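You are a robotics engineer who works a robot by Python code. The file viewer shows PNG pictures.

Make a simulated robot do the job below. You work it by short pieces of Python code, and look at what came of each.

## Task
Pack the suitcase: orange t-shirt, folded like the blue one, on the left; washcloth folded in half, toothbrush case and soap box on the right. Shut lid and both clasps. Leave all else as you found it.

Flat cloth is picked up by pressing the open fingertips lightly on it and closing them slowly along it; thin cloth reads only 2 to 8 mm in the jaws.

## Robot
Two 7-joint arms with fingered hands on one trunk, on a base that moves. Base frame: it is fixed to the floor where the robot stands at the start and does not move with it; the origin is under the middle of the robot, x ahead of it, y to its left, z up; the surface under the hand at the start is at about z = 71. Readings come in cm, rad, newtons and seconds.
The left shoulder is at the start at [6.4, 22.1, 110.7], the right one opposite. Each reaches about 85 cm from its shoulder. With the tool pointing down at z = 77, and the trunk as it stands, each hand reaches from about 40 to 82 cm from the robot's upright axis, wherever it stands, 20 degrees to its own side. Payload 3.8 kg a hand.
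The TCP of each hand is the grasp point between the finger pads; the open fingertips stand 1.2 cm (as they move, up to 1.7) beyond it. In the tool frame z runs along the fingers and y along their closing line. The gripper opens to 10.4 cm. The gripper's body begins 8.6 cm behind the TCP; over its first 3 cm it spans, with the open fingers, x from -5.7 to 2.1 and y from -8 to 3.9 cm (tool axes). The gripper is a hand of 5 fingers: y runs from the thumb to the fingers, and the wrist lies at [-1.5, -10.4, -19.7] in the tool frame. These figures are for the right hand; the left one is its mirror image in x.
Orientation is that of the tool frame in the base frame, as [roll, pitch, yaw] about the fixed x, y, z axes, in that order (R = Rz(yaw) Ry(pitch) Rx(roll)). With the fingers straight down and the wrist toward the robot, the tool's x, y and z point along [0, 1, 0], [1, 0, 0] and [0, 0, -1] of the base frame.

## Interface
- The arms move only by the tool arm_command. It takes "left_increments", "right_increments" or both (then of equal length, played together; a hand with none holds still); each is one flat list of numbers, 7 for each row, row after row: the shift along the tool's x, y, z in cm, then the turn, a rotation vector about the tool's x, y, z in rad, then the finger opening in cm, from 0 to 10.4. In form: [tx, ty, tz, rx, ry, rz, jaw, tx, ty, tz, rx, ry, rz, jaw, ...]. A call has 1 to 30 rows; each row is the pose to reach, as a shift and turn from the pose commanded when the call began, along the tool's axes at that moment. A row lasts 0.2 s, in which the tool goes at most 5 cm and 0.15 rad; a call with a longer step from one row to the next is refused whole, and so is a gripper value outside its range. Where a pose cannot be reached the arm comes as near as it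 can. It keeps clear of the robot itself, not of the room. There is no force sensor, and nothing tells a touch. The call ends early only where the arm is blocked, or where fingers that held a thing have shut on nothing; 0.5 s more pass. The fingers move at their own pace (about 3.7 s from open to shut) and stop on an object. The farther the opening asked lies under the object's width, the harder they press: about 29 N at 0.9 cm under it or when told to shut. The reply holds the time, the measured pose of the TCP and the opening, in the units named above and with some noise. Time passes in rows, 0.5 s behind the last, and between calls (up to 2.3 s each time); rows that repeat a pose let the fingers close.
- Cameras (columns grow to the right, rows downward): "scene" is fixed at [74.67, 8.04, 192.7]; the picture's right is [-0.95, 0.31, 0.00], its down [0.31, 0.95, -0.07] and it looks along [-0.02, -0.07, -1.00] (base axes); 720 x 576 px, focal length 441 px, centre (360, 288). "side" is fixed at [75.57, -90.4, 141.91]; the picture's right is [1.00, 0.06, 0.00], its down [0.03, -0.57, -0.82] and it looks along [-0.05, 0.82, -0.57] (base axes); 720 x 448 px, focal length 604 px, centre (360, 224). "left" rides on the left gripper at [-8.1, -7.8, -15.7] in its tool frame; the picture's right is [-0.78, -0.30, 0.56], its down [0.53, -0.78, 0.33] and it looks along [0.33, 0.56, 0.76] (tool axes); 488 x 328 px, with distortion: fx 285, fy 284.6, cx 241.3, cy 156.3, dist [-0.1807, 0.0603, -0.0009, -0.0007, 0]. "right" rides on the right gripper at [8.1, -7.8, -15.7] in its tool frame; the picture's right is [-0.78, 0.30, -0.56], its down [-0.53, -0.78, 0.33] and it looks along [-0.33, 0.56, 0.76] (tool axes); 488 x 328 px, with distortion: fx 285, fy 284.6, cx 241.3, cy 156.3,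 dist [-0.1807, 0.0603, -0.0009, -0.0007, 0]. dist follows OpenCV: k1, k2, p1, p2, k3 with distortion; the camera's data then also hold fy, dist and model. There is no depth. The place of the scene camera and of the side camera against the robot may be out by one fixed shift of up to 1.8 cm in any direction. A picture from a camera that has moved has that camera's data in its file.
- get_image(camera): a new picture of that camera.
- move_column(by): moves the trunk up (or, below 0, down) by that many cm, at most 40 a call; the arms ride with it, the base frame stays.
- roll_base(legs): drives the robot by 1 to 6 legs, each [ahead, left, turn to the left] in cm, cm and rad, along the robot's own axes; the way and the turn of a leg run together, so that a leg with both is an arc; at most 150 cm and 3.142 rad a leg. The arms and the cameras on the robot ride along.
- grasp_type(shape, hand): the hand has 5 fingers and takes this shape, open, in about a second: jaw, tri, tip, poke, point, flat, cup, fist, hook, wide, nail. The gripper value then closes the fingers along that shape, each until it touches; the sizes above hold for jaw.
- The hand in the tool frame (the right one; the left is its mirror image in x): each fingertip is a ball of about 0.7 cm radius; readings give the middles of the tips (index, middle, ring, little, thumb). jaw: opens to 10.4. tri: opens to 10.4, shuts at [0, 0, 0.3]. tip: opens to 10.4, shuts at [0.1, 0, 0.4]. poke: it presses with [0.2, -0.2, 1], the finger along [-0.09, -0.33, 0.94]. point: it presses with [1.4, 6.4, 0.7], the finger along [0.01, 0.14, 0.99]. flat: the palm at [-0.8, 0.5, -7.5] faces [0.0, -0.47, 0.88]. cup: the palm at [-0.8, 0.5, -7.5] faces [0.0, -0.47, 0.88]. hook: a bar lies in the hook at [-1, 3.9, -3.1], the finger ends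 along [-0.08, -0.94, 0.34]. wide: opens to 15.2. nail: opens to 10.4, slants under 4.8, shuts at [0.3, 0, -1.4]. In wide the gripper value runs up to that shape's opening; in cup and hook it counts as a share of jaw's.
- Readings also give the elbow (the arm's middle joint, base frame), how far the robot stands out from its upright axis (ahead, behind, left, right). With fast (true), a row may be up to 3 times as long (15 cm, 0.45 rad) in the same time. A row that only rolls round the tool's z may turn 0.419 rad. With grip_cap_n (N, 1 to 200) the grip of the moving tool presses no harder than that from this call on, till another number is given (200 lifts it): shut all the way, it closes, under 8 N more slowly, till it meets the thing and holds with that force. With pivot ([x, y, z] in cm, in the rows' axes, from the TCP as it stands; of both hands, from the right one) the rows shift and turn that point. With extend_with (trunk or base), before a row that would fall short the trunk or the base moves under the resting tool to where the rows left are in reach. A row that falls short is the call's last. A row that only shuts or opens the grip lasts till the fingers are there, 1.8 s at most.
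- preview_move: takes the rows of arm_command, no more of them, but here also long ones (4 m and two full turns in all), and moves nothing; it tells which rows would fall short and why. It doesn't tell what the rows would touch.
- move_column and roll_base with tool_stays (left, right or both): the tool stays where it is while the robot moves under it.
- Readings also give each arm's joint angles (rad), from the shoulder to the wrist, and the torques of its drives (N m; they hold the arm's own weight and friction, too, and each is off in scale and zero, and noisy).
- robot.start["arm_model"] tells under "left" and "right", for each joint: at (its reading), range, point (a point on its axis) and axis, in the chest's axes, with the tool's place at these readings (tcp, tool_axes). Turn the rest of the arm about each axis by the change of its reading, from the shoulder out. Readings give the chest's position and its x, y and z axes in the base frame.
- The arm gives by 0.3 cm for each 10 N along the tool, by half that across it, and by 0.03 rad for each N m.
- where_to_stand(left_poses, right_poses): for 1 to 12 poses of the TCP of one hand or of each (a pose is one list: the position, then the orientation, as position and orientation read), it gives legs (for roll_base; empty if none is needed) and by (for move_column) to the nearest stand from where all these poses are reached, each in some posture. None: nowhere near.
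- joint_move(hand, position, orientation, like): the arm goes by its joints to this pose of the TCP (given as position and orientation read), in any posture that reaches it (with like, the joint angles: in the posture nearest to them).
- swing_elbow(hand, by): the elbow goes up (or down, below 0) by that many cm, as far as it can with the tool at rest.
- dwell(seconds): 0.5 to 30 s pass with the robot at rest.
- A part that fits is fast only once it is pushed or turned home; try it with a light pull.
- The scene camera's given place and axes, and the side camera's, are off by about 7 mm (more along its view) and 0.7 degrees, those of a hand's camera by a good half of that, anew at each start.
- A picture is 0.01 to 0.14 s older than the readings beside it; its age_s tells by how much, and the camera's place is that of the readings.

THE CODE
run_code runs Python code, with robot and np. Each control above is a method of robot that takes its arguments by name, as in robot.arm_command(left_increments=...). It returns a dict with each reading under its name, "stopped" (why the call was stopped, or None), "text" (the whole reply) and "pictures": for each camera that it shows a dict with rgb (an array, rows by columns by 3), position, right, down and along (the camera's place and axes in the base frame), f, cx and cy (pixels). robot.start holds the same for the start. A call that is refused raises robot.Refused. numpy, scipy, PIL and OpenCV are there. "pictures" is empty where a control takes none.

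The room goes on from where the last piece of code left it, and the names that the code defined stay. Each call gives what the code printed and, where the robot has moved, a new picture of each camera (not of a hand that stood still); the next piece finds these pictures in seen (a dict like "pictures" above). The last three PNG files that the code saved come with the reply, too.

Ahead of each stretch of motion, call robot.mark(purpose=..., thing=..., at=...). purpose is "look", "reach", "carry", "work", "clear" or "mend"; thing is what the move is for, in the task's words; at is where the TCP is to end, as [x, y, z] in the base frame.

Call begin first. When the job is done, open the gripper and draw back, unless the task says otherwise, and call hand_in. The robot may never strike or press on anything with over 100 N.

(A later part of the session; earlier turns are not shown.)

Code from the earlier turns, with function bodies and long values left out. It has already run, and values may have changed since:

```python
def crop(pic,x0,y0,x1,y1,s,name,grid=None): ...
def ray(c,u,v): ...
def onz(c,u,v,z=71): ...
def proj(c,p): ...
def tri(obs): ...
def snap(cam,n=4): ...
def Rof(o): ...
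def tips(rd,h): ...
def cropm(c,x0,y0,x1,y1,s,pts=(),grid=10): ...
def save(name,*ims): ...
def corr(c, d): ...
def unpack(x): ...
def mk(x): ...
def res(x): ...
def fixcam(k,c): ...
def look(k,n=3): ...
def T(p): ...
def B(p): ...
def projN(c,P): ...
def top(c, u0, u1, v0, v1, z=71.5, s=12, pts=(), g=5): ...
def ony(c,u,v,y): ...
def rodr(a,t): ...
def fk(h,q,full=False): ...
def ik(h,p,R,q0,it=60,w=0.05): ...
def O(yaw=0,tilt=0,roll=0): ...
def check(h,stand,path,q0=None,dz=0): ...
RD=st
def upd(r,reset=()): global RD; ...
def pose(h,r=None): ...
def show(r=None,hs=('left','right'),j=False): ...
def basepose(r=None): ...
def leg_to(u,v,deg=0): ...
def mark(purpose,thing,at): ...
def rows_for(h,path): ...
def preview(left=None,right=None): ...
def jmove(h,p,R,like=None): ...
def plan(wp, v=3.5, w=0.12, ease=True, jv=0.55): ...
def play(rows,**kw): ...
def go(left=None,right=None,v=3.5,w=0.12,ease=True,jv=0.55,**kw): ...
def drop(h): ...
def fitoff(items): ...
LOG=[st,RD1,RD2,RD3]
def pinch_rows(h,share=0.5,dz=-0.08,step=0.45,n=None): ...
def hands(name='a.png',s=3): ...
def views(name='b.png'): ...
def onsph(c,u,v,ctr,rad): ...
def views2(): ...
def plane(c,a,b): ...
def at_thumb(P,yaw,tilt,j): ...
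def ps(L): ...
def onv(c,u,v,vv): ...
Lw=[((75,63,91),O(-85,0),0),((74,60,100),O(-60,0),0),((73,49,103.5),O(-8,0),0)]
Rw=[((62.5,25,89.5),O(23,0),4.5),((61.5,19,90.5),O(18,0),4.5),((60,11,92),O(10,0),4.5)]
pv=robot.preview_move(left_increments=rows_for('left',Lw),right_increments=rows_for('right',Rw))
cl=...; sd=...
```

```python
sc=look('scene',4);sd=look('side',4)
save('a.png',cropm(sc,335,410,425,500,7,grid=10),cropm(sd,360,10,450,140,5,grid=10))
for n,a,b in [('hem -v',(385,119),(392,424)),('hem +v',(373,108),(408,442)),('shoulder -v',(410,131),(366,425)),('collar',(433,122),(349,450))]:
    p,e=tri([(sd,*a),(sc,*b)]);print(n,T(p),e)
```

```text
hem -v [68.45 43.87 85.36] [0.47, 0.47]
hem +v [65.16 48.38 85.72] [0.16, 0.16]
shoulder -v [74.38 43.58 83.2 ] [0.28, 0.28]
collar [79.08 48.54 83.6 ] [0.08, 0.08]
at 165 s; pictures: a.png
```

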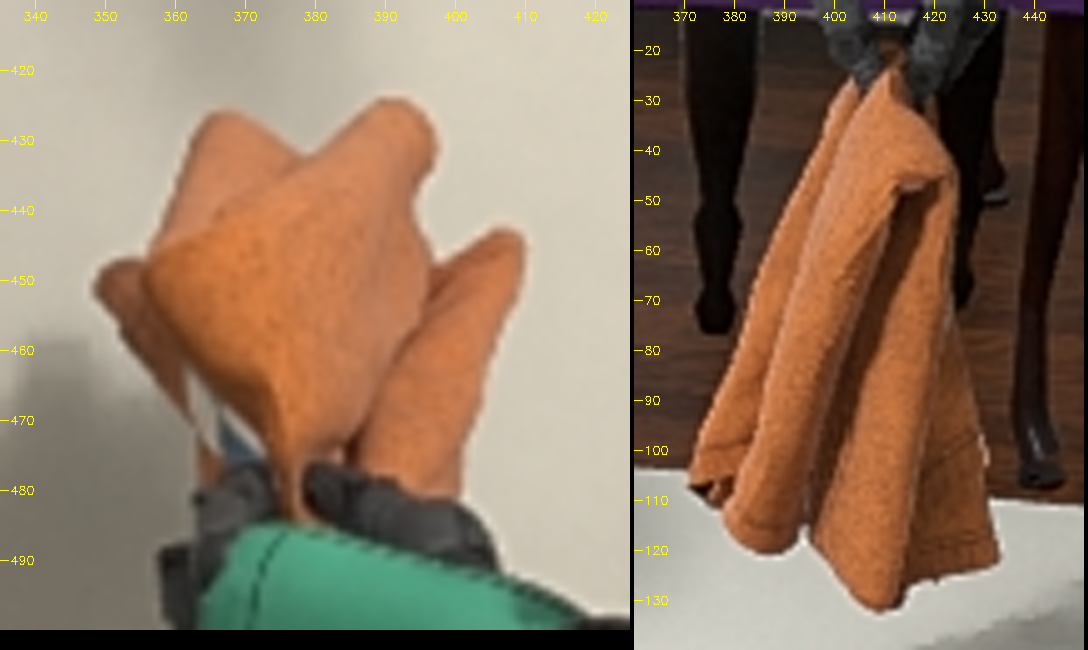

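```python
Lw=[((64,57,99),O(-3,-10),0),((58,60.5,93.2),O(0,-18),0),((61,60.5,90.8),O(0,-20),0),((68,60.5,87.5),O(0,-22),0),((75,60.5,82),O(0,-22),0),((80.5,60.5,75.5),O(0,-18),0),((81.5,60.5,73.2),O(0,-12),0)]
pv=robot.preview_move(left_increments=rows_for('left',Lw));print(pv['text'])
if 'short' not in pv['text']:
    mark('mend','folded orange t-shirt: lay it back to retake it with two hands',Lw[-1][0])
    r=go(Lw[:2],None,v=1.8,w=0.08)
    r=go(Lw[2:5],None,v=1.3,w=0.08);show(j=True,hs=('left',));LOG.append(RD)
    sc,sd,cl,cr=views2()
```

```text
every row is in reach
left fingertips at the last pose, as now bent (base frame): [[91.2, 46.6, 72.5], [90.8, 47.9, 72.7], [90.8, 49.6, 73.2], [91.3, 50.9, 74.3], [89.9, 46.9, 73.3]]
t 172.7 stopped None
left [74.86 60.48 82.09] dev [-0.14 -0.02  0.09] rot dev 0.006 grip 0.23
   q [1.557, 0.627, -1.492, 1.609, 1.183, -1.388, 1.0] tq [18.16, 0.57, 7.32, 0.66, -0.73, 0.29, 0.04] 
   tips [[-0.1, 1.3, 0.48], [1.09, 0.82, 0.39], [2.72, 0.39, 0.01], [4.22, 0.48, -1.17], [-0.04, -0.09, 0.03]] elbow [ 51.73  87.56 105.9 ]
at 173 s; pictures: scene, left, side, b.png, c.png, a.png
```

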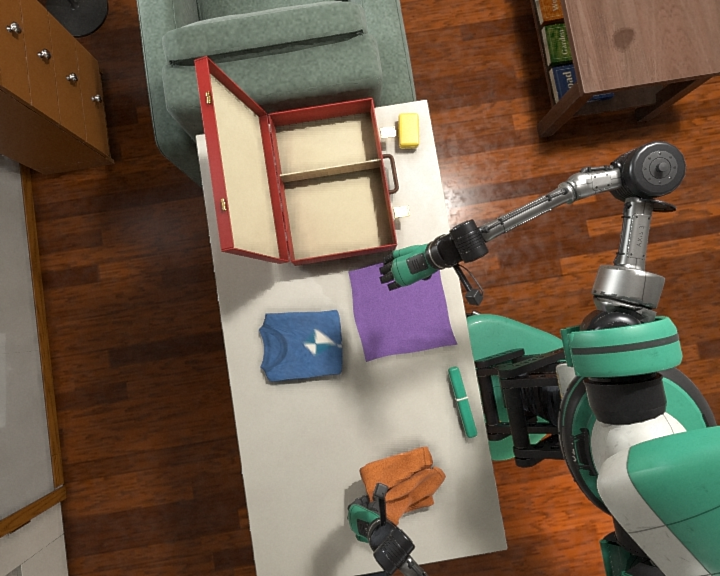

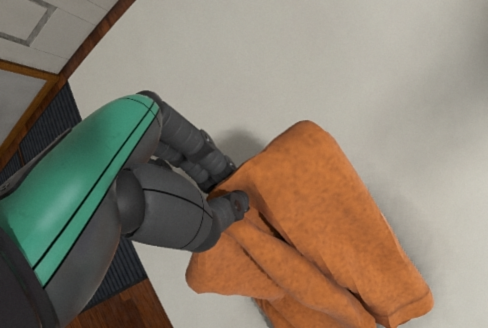

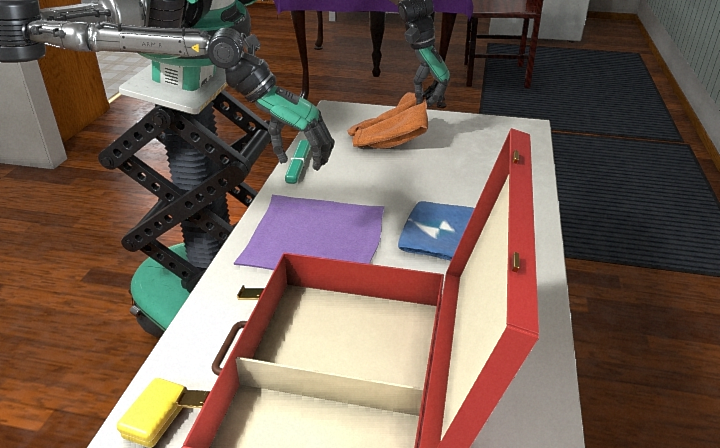

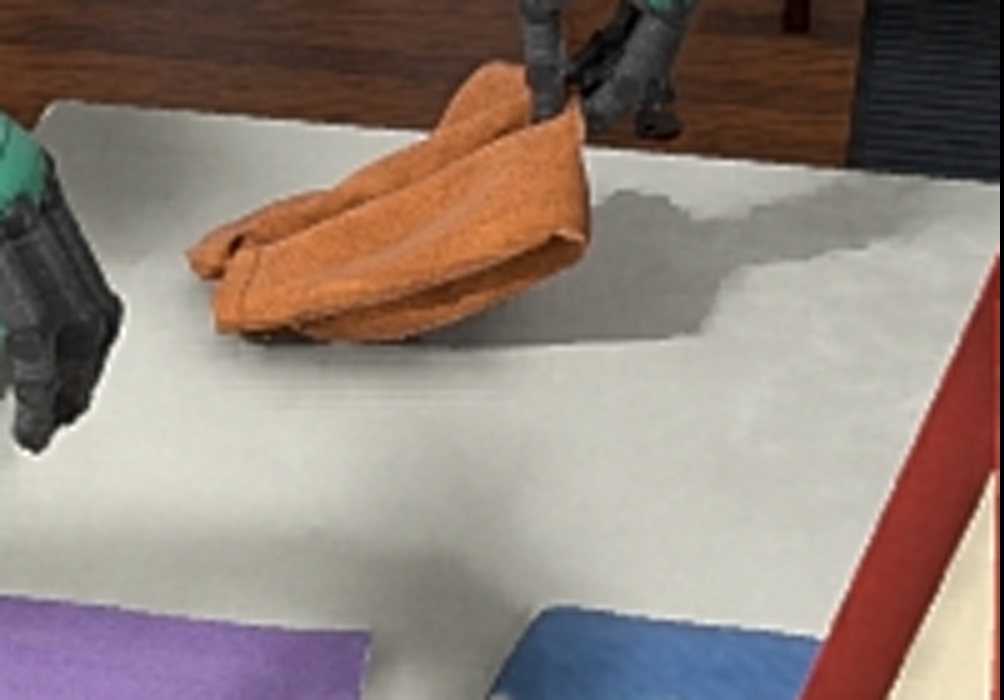

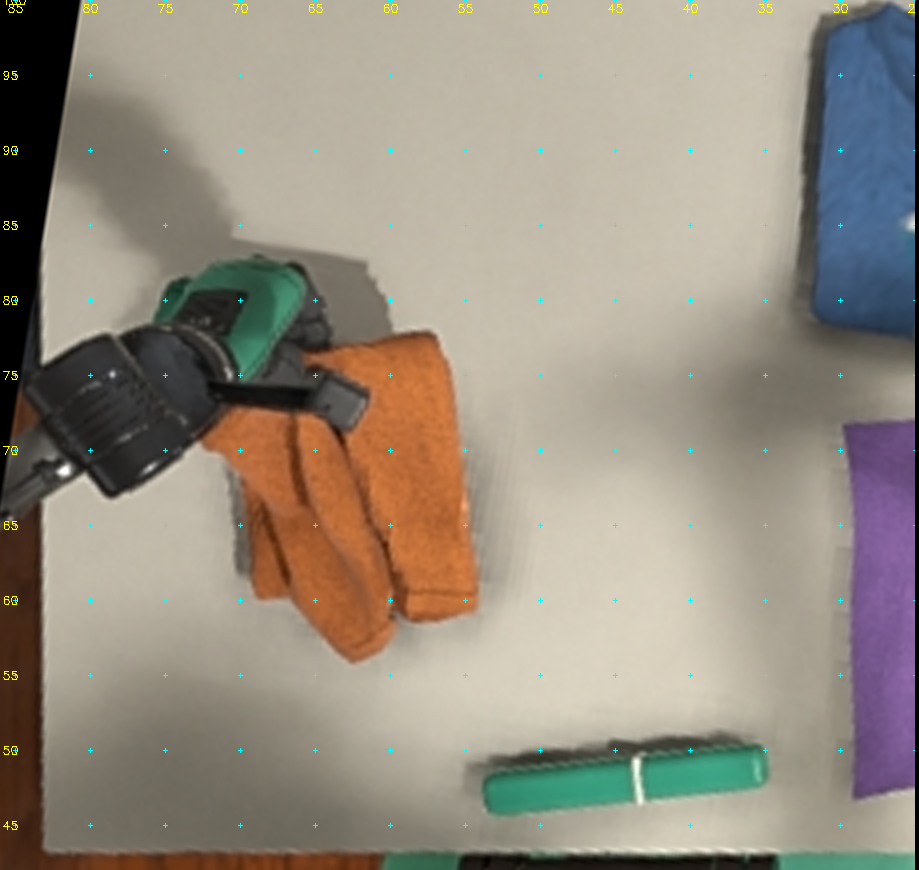

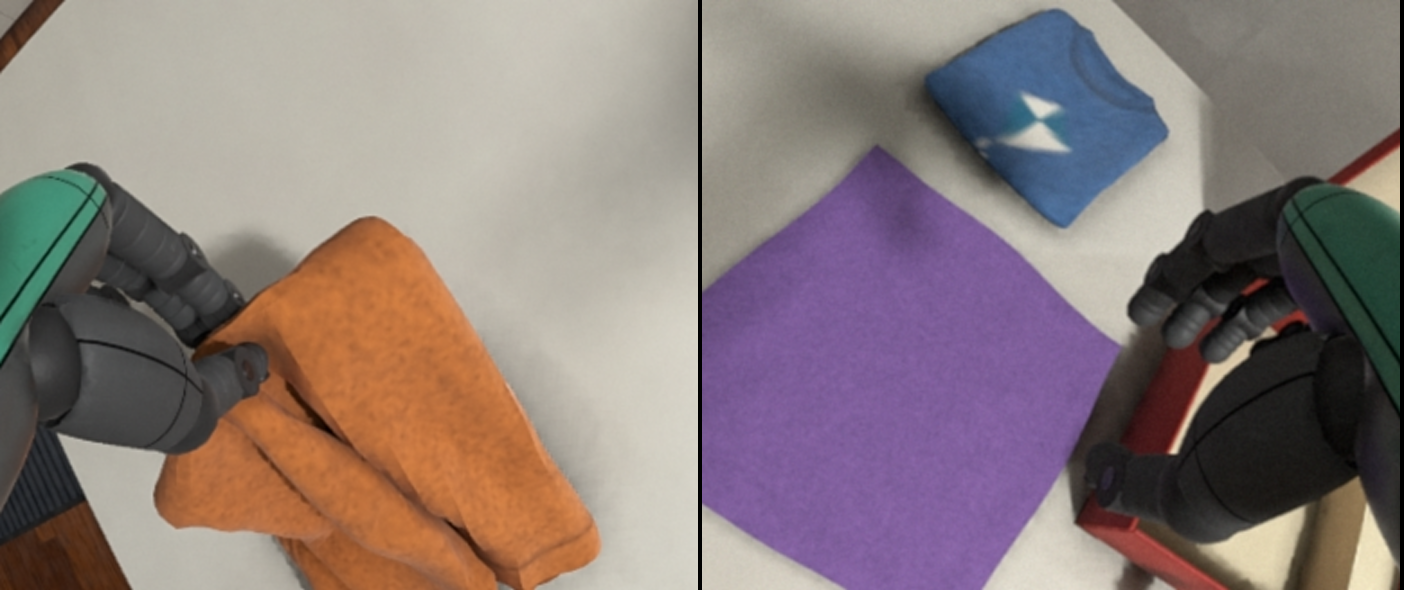

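```python
Lw=[((79,60.8,76.5),O(6,-18),0),((80.5,61,73.2),O(8,-12),0)]
r=go(Lw,None,v=1.3,w=0.08);show(j=True,hs=('left',));LOG.append(RD)
sc,sd,cl,cr=views2()
save('a.png',cropm(cl,100,0,488,328,2.5,grid=0))
```

```text
t 175.2 stopped None
left [80.39 60.98 73.32] dev [-0.11 -0.02  0.12] rot dev 0.005 grip 0.23
   q [1.438, 0.529, -1.58, 1.408, 0.913, -1.161, 1.176] tq [18.94, 0.71, 6.9, 1.21, -1.04, 0.29, 0.07] 
   tips [[-0.1, 1.3, 0.48], [1.09, 0.82, 0.39], [2.72, 0.39, 0.01], [4.22, 0.48, -1.17], [0.02, 0.0, 0.03]] elbow [ 52.13  85.09 102.28]
at 175 s; pictures: scene, left, side, b.png, c.png, a.png
```

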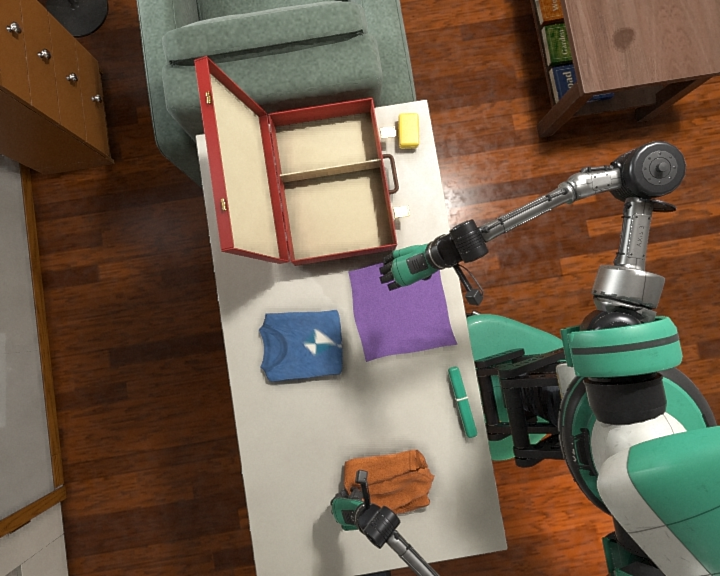

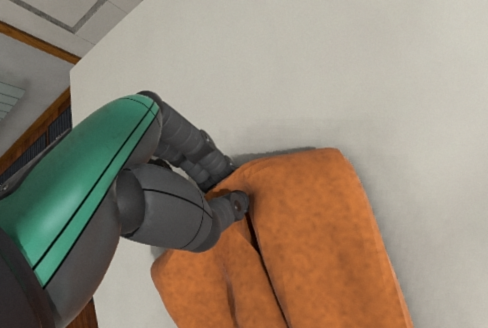

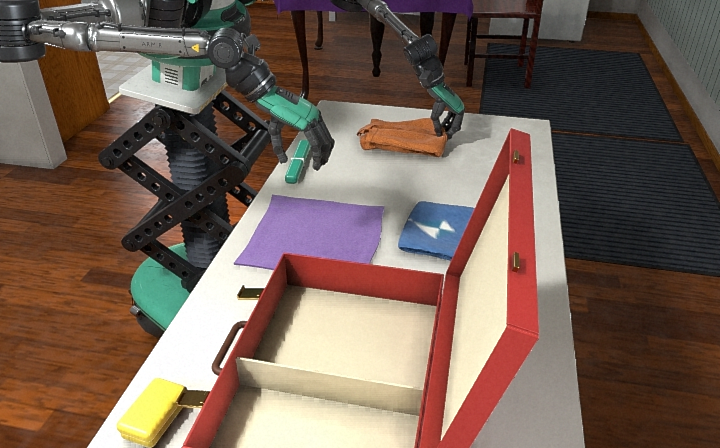

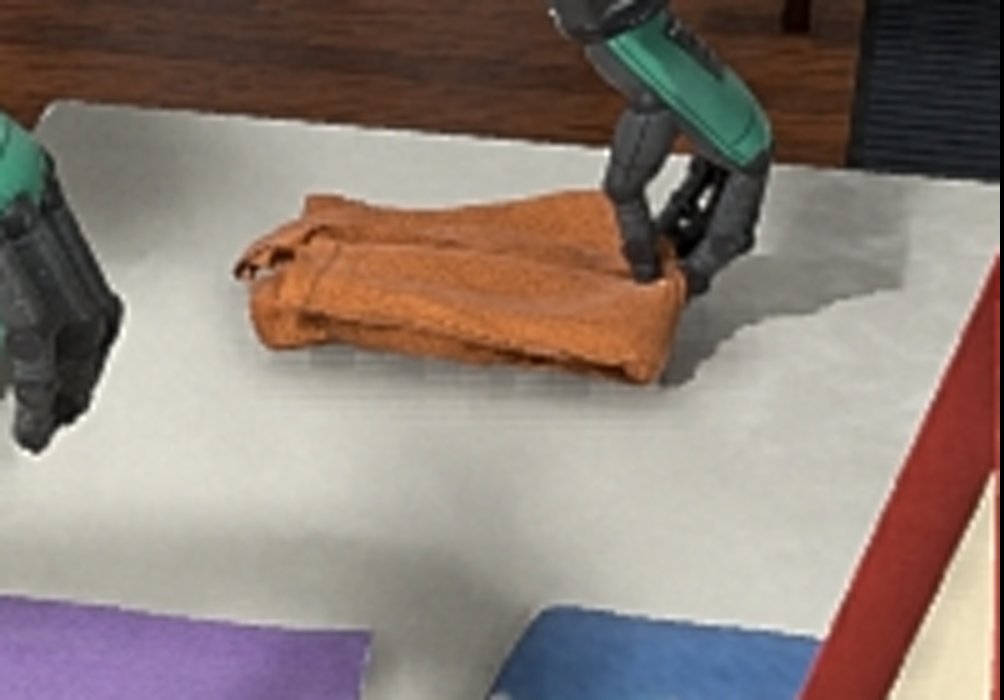

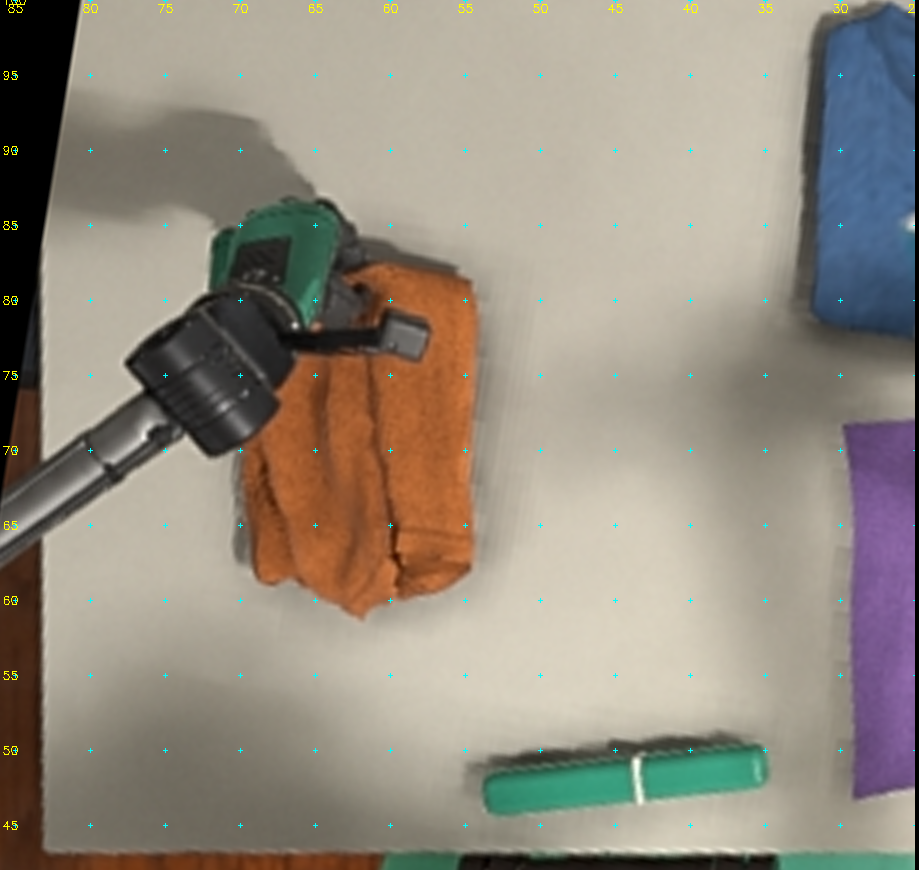

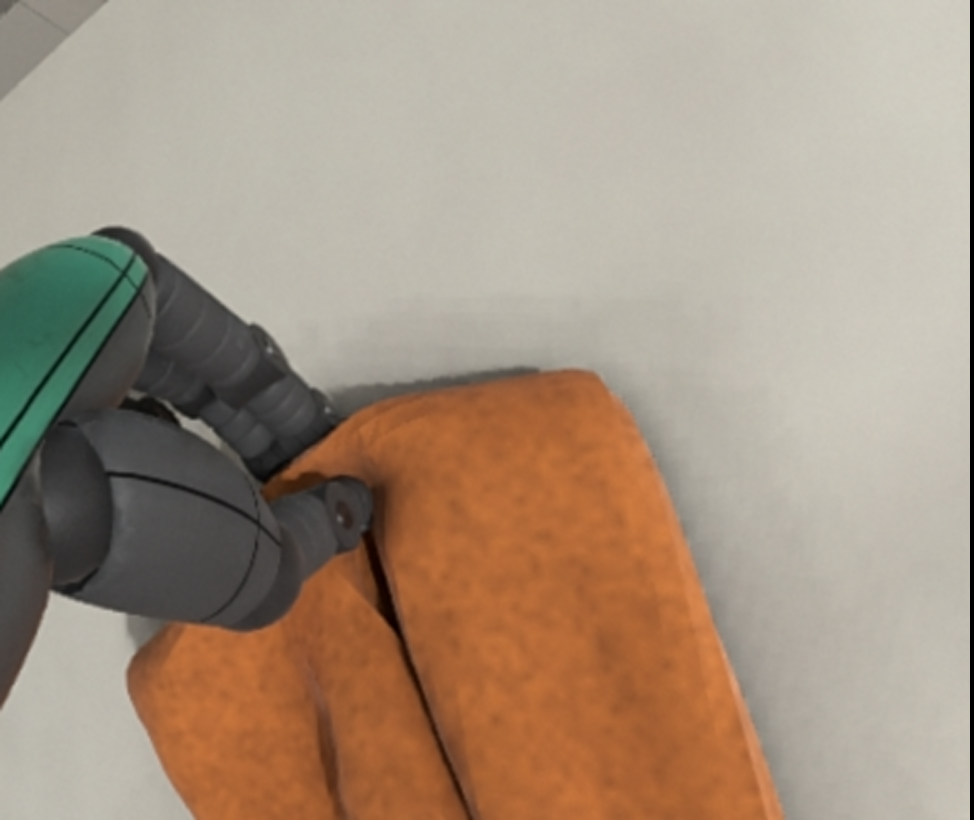

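```python
Lw=[((82.2,61.2,73.6),O(8,-6),3),((84.5,61.5,74.2),O(6,0),4),((84,64,79.5),O(-5,-2),4.5),((81,71,82),O(-30,-6),4.5)]
mark('clear','folded orange t-shirt: let go',Lw[2][0])
r=go(Lw[:3],None,v=[0.8,0.8,1.8],w=0.08)
Rw=[((66,28,90),O(20,-2),4.5),((79,47,82.5),O(30,-6),4.5)]
Lw=[((83,68,81.5),O(-18,-4),4.5),((81,71,82),O(-30,-6),4.5)]
pv=robot.preview_move(left_increments=rows_for('left',Lw),right_increments=rows_for('right',Rw));print(pv['text'])
if 'short' not in pv['text']:
    mark('reach','folded orange t-shirt: corners of the fold',Rw[-1][0])
    r=go(Lw,Rw,v=3.8);show(j=True);LOG.append(RD)
    sc,sd,cl,cr=views2()
```

```text
every row is in reach
left fingertips at the last pose, as now bent (base frame): [[92.9, 55.1, 81.3], [94.0, 56.4, 81.3], [95.2, 57.7, 81.7], [96.3, 58.7, 82.9], [88.8, 59.3, 82.0]]
right fingertips at the last pose, as now bent (base frame): [[87.8, 35.6, 81.9], [88.5, 34.0, 81.9], [89.1, 32.4, 82.3], [89.9, 31.2, 83.5], [82.5, 32.9, 82.6]]
t 181.7 stopped None
left [80.89 71.   82.08] dev [-0.11  0.    0.08] rot dev 0.008 grip 4.41
   q [1.555, 0.906, -1.525, 1.557, 1.363, -0.916, 0.168] tq [17.7, 0.76, 7.9, 0.17, -0.27, 0.72, 0.03] 
   tips [[-0.59, 2.88, 0.44], [1.15, 2.89, 0.36], [2.76, 2.99, -0.06], [4.31, 3.08, -1.19], [0.07, -2.96, 0.33]] elbow [ 46.65  93.95 106.91]
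right [78.82 47.05 82.53] dev [-0.18  0.05  0.03] rot dev 0.003 grip 4.49
   q [1.428, 0.557, -1.36, 1.583, 1.03, -1.126, 0.524] tq [17.1, -0.78, 8.73, -0.09, 0.05, 0.72, -0.01] 
   tips [[0.59, 2.98, 0.41], [-1.06, 3.08, 0.45], [-2.79, 3.0, 0.0], [-4.23, 3.23, -1.28], [-0.01, -2.99, 0.27]] elbow [ 51.96  15.7  102.89]
at 182 s; pictures: scene, right, left, side, b.png, c.png, a.png
```

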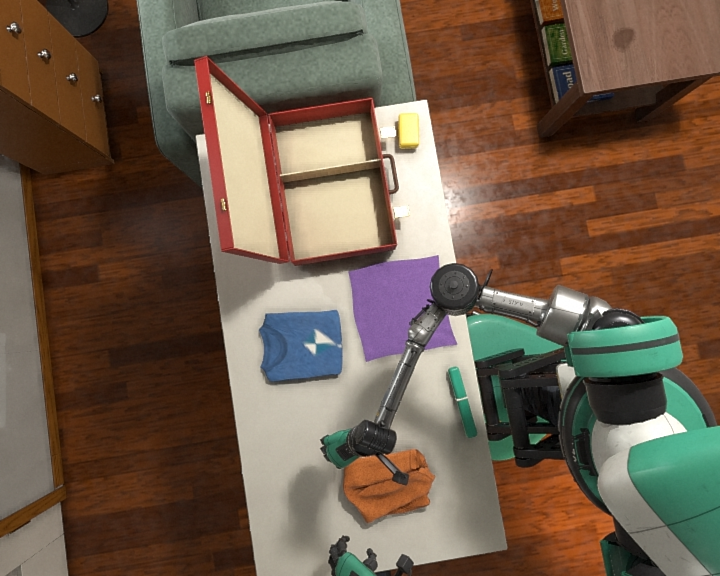

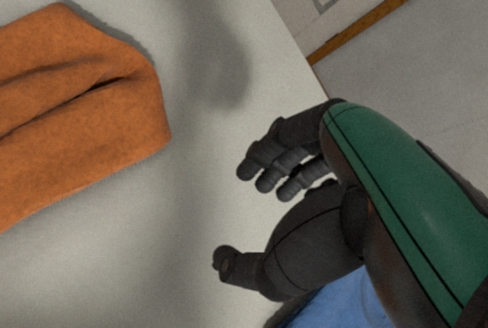

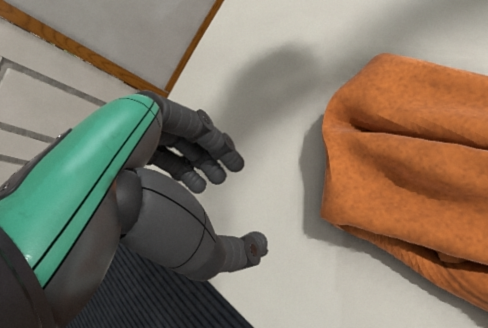

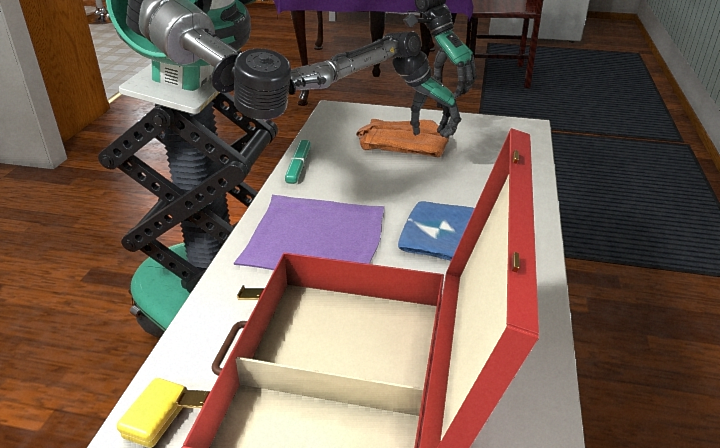

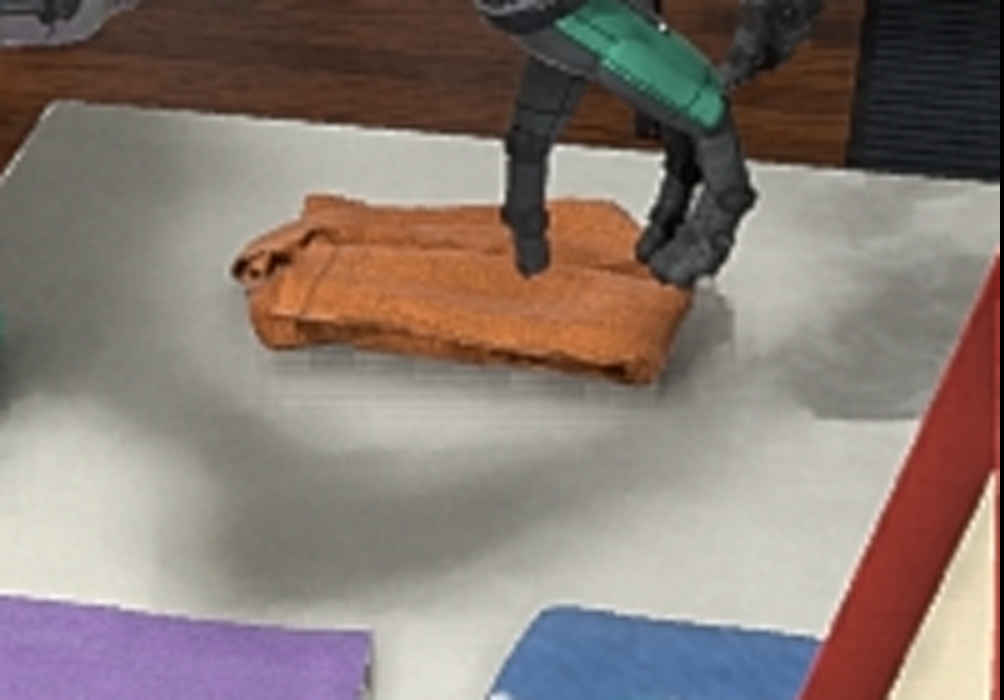

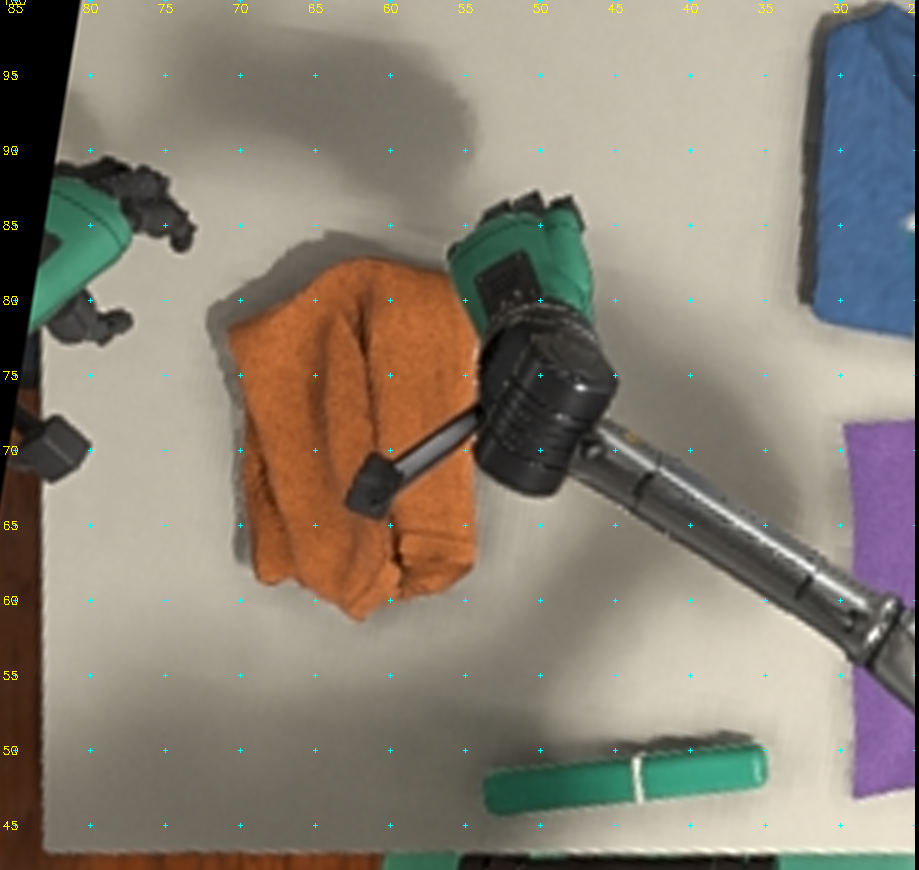

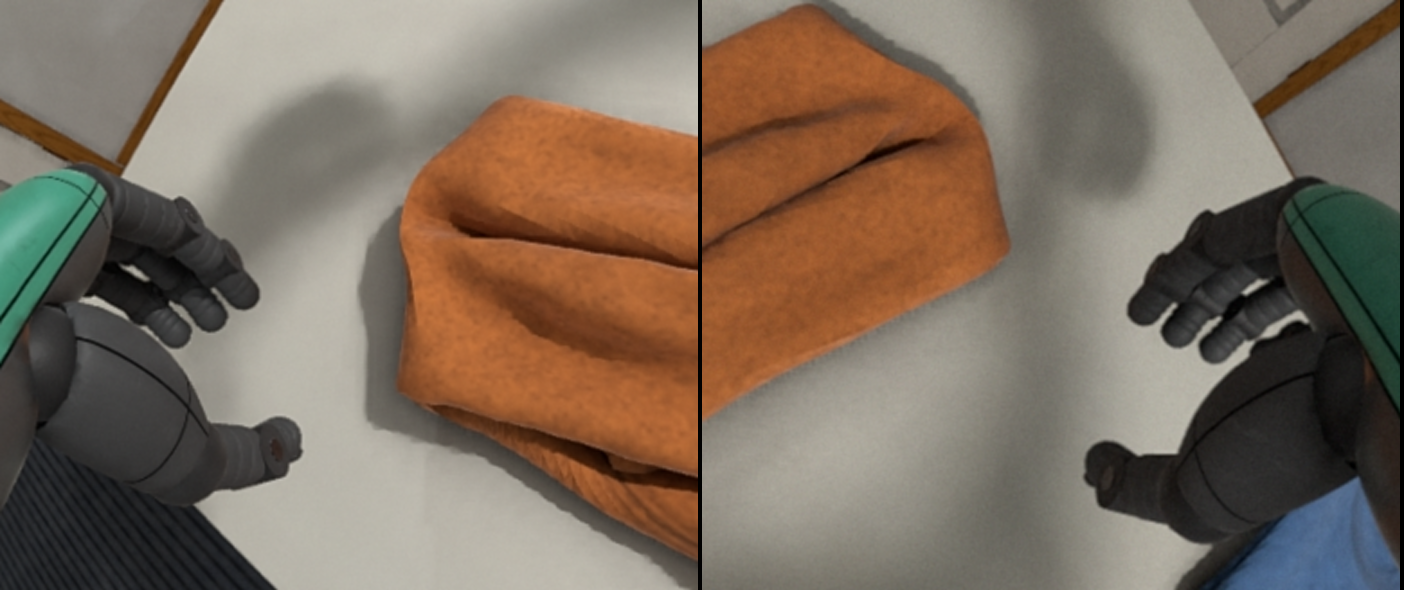

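```python
Rw=[((71,54,82),O(60,0),4.5),((64.6,59.8,78.5),O(86,1),4.5),((64.6,59.8,75.2),O(86,1),4.5),((64.6,59.8,73.6),O(86,1),4.5)]
pv=robot.preview_move(right_increments=rows_for('right',Rw+[((64.6,62.8,73.6),O(86,1),10.4),((64.6,62.8,80),O(86,1),9)]));print(pv['text'])
if 'short' not in pv['text']:
    mark('mend','folded orange t-shirt: spread the pleat',(64.6,62.8,73.6))
    r=go(None,Rw,v=[3,2.5,1.3,0.5]);show(j=True,hs=('right',));LOG.append(RD)
    sd=look('side',2);cr=look('right',2)
    save('a.png',cropm(cr,60,40,400,328,2.0,grid=0),cropm(sd,345,90,460,170,5))
```

```text
every row is in reach
right fingertips at the last pose, as now bent (base frame): [[73.7, 54.9, 79.8], [75.3, 54.5, 79.8], [77.0, 54.1, 80.2], [78.5, 54.0, 81.4], [72.9, 48.9, 79.7]]
t 185.2 stopped None
right [64.47 59.87 73.83] dev [-0.13  0.07  0.23] rot dev 0.003 grip 4.49
   q [1.239, 0.419, -1.466, 1.634, 1.328, -0.862, -0.391] tq [13.36, -1.27, 6.48, 1.17, 0.29, 0.71, 0.03] 
   tips [[0.59, 2.98, 0.41], [-1.13, 2.87, 0.36], [-2.79, 3.0, 0.0], [-4.23, 3.23, -1.28], [-0.01, -2.99, 0.27]] elbow [51.28 19.42 97.38]
at 186 s; pictures: scene, right, side, a.png
```

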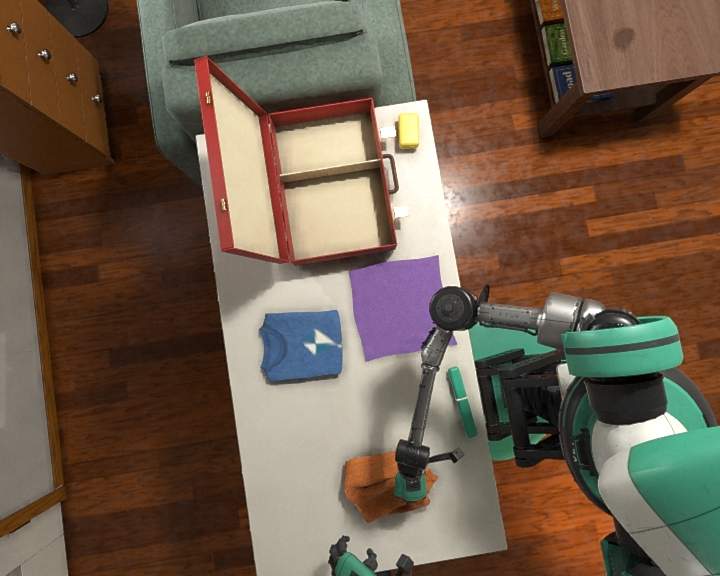

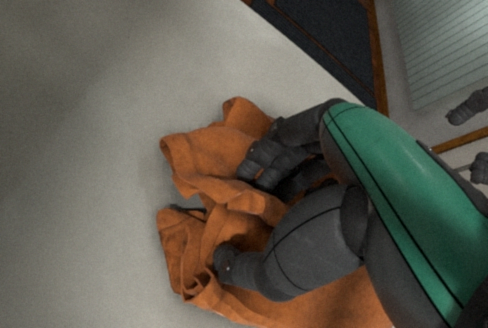

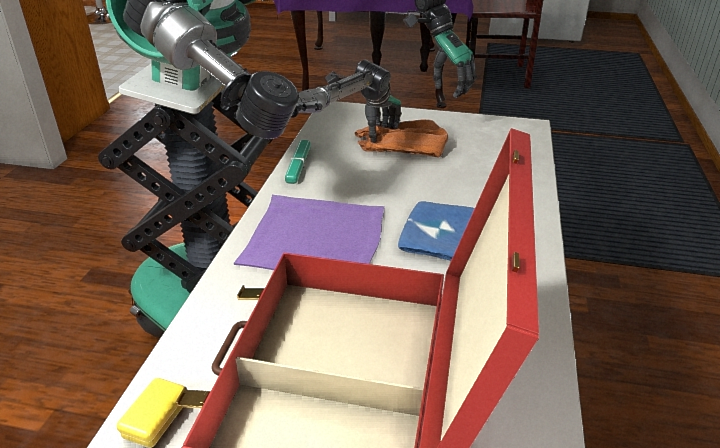

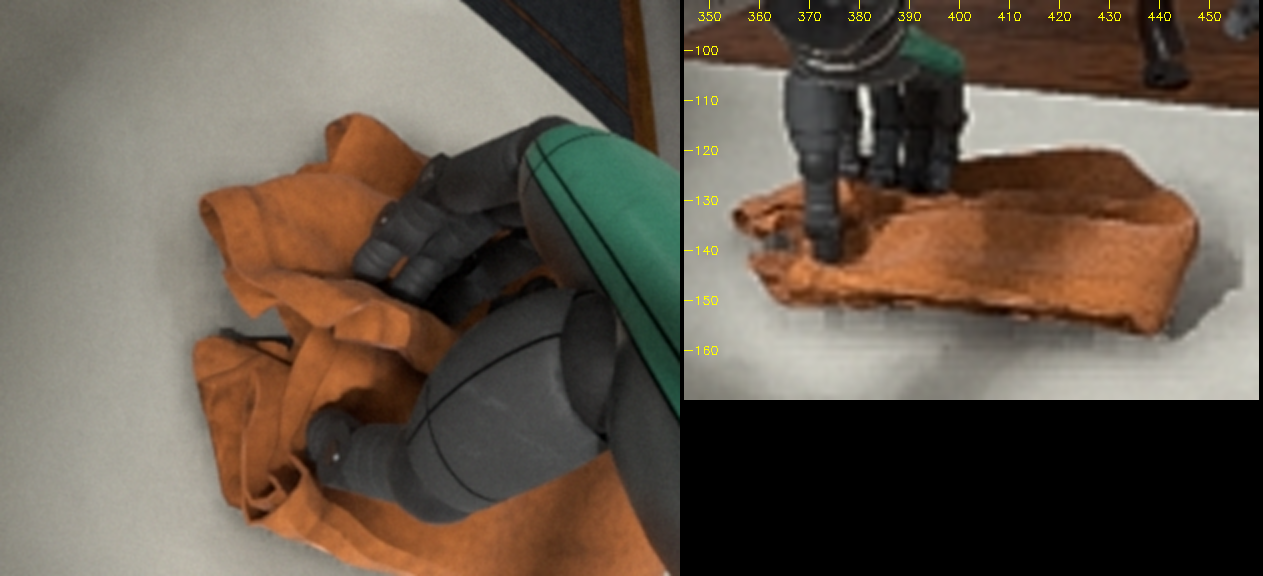

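```python
show()
sc,sd,cl,cr=views2()
```

```text
t 185.2 stopped None
left [80.88 71.01 82.09] dev [-0.12  0.01  0.09] rot dev 0.007 grip 4.41
right [64.47 59.87 73.83] dev [-0.13  0.07  0.23] rot dev 0.003 grip 4.49
at 186 s; pictures: b.png, c.png, a.png
```

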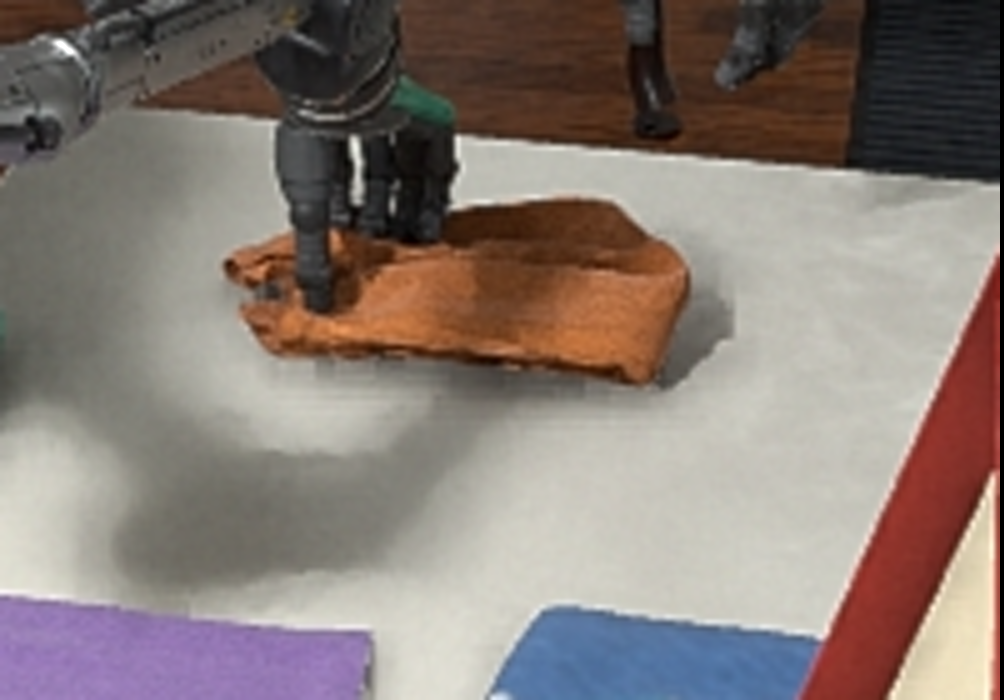

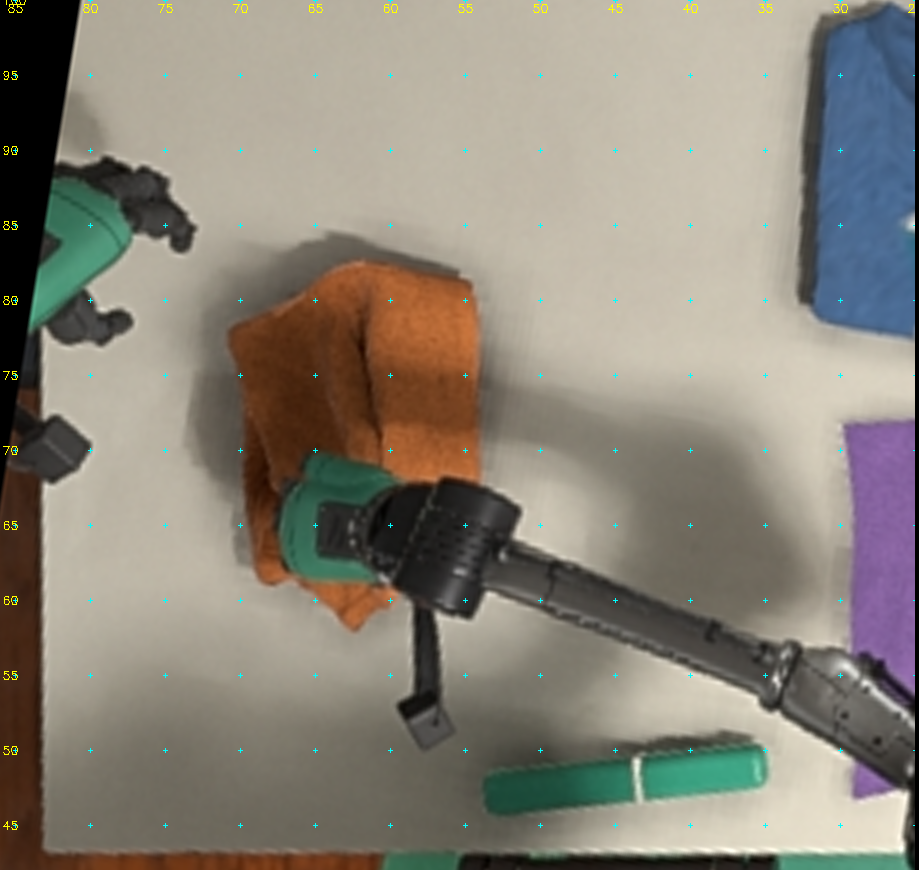

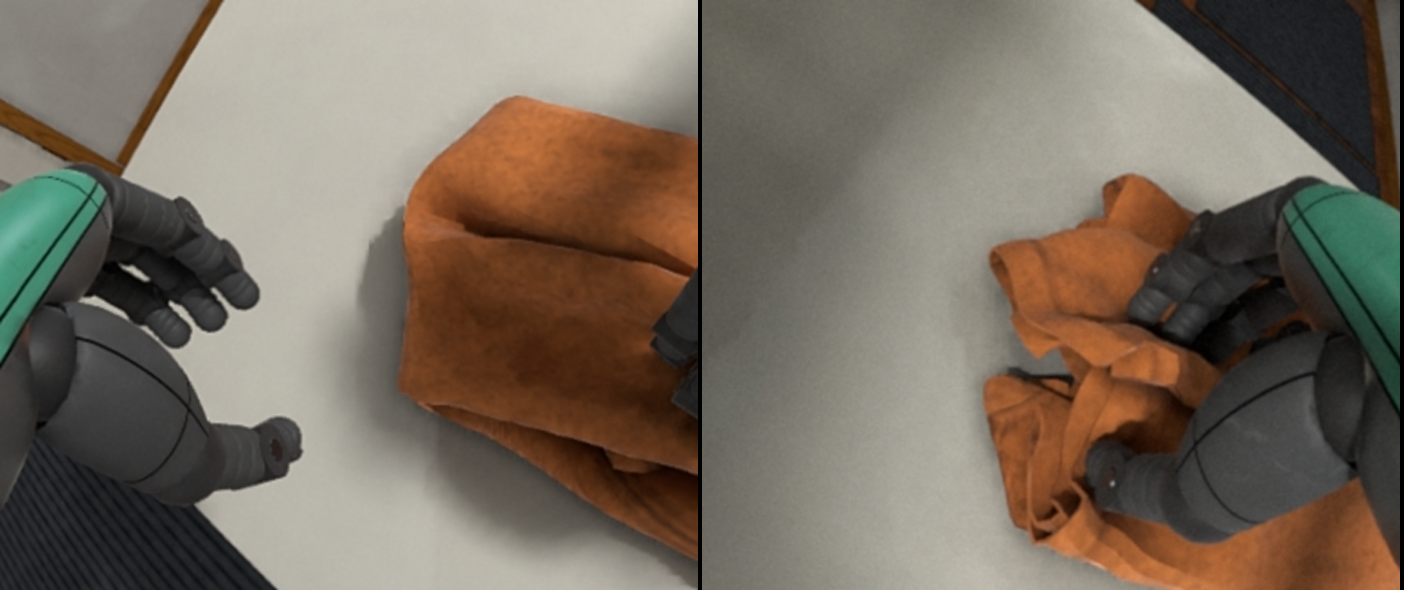

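```python
mark('mend','orange t-shirt',(64.6,62.8,73.6))
r=go(None,[((64.6,62.8,73.6),O(86,1),10.4)],jv=0.5)
show()
sc,sd,cl,cr=views2()
```

```text
t 193.2 stopped None
left [80.9  71.   82.08] dev [-0.1   0.    0.08] rot dev 0.008 grip 4.41
right [64.49 62.74 73.68] dev [-0.11 -0.06  0.08] rot dev 0.004 grip 9.24
at 194 s; pictures: scene, right, side, b.png, c.png, a.png
```

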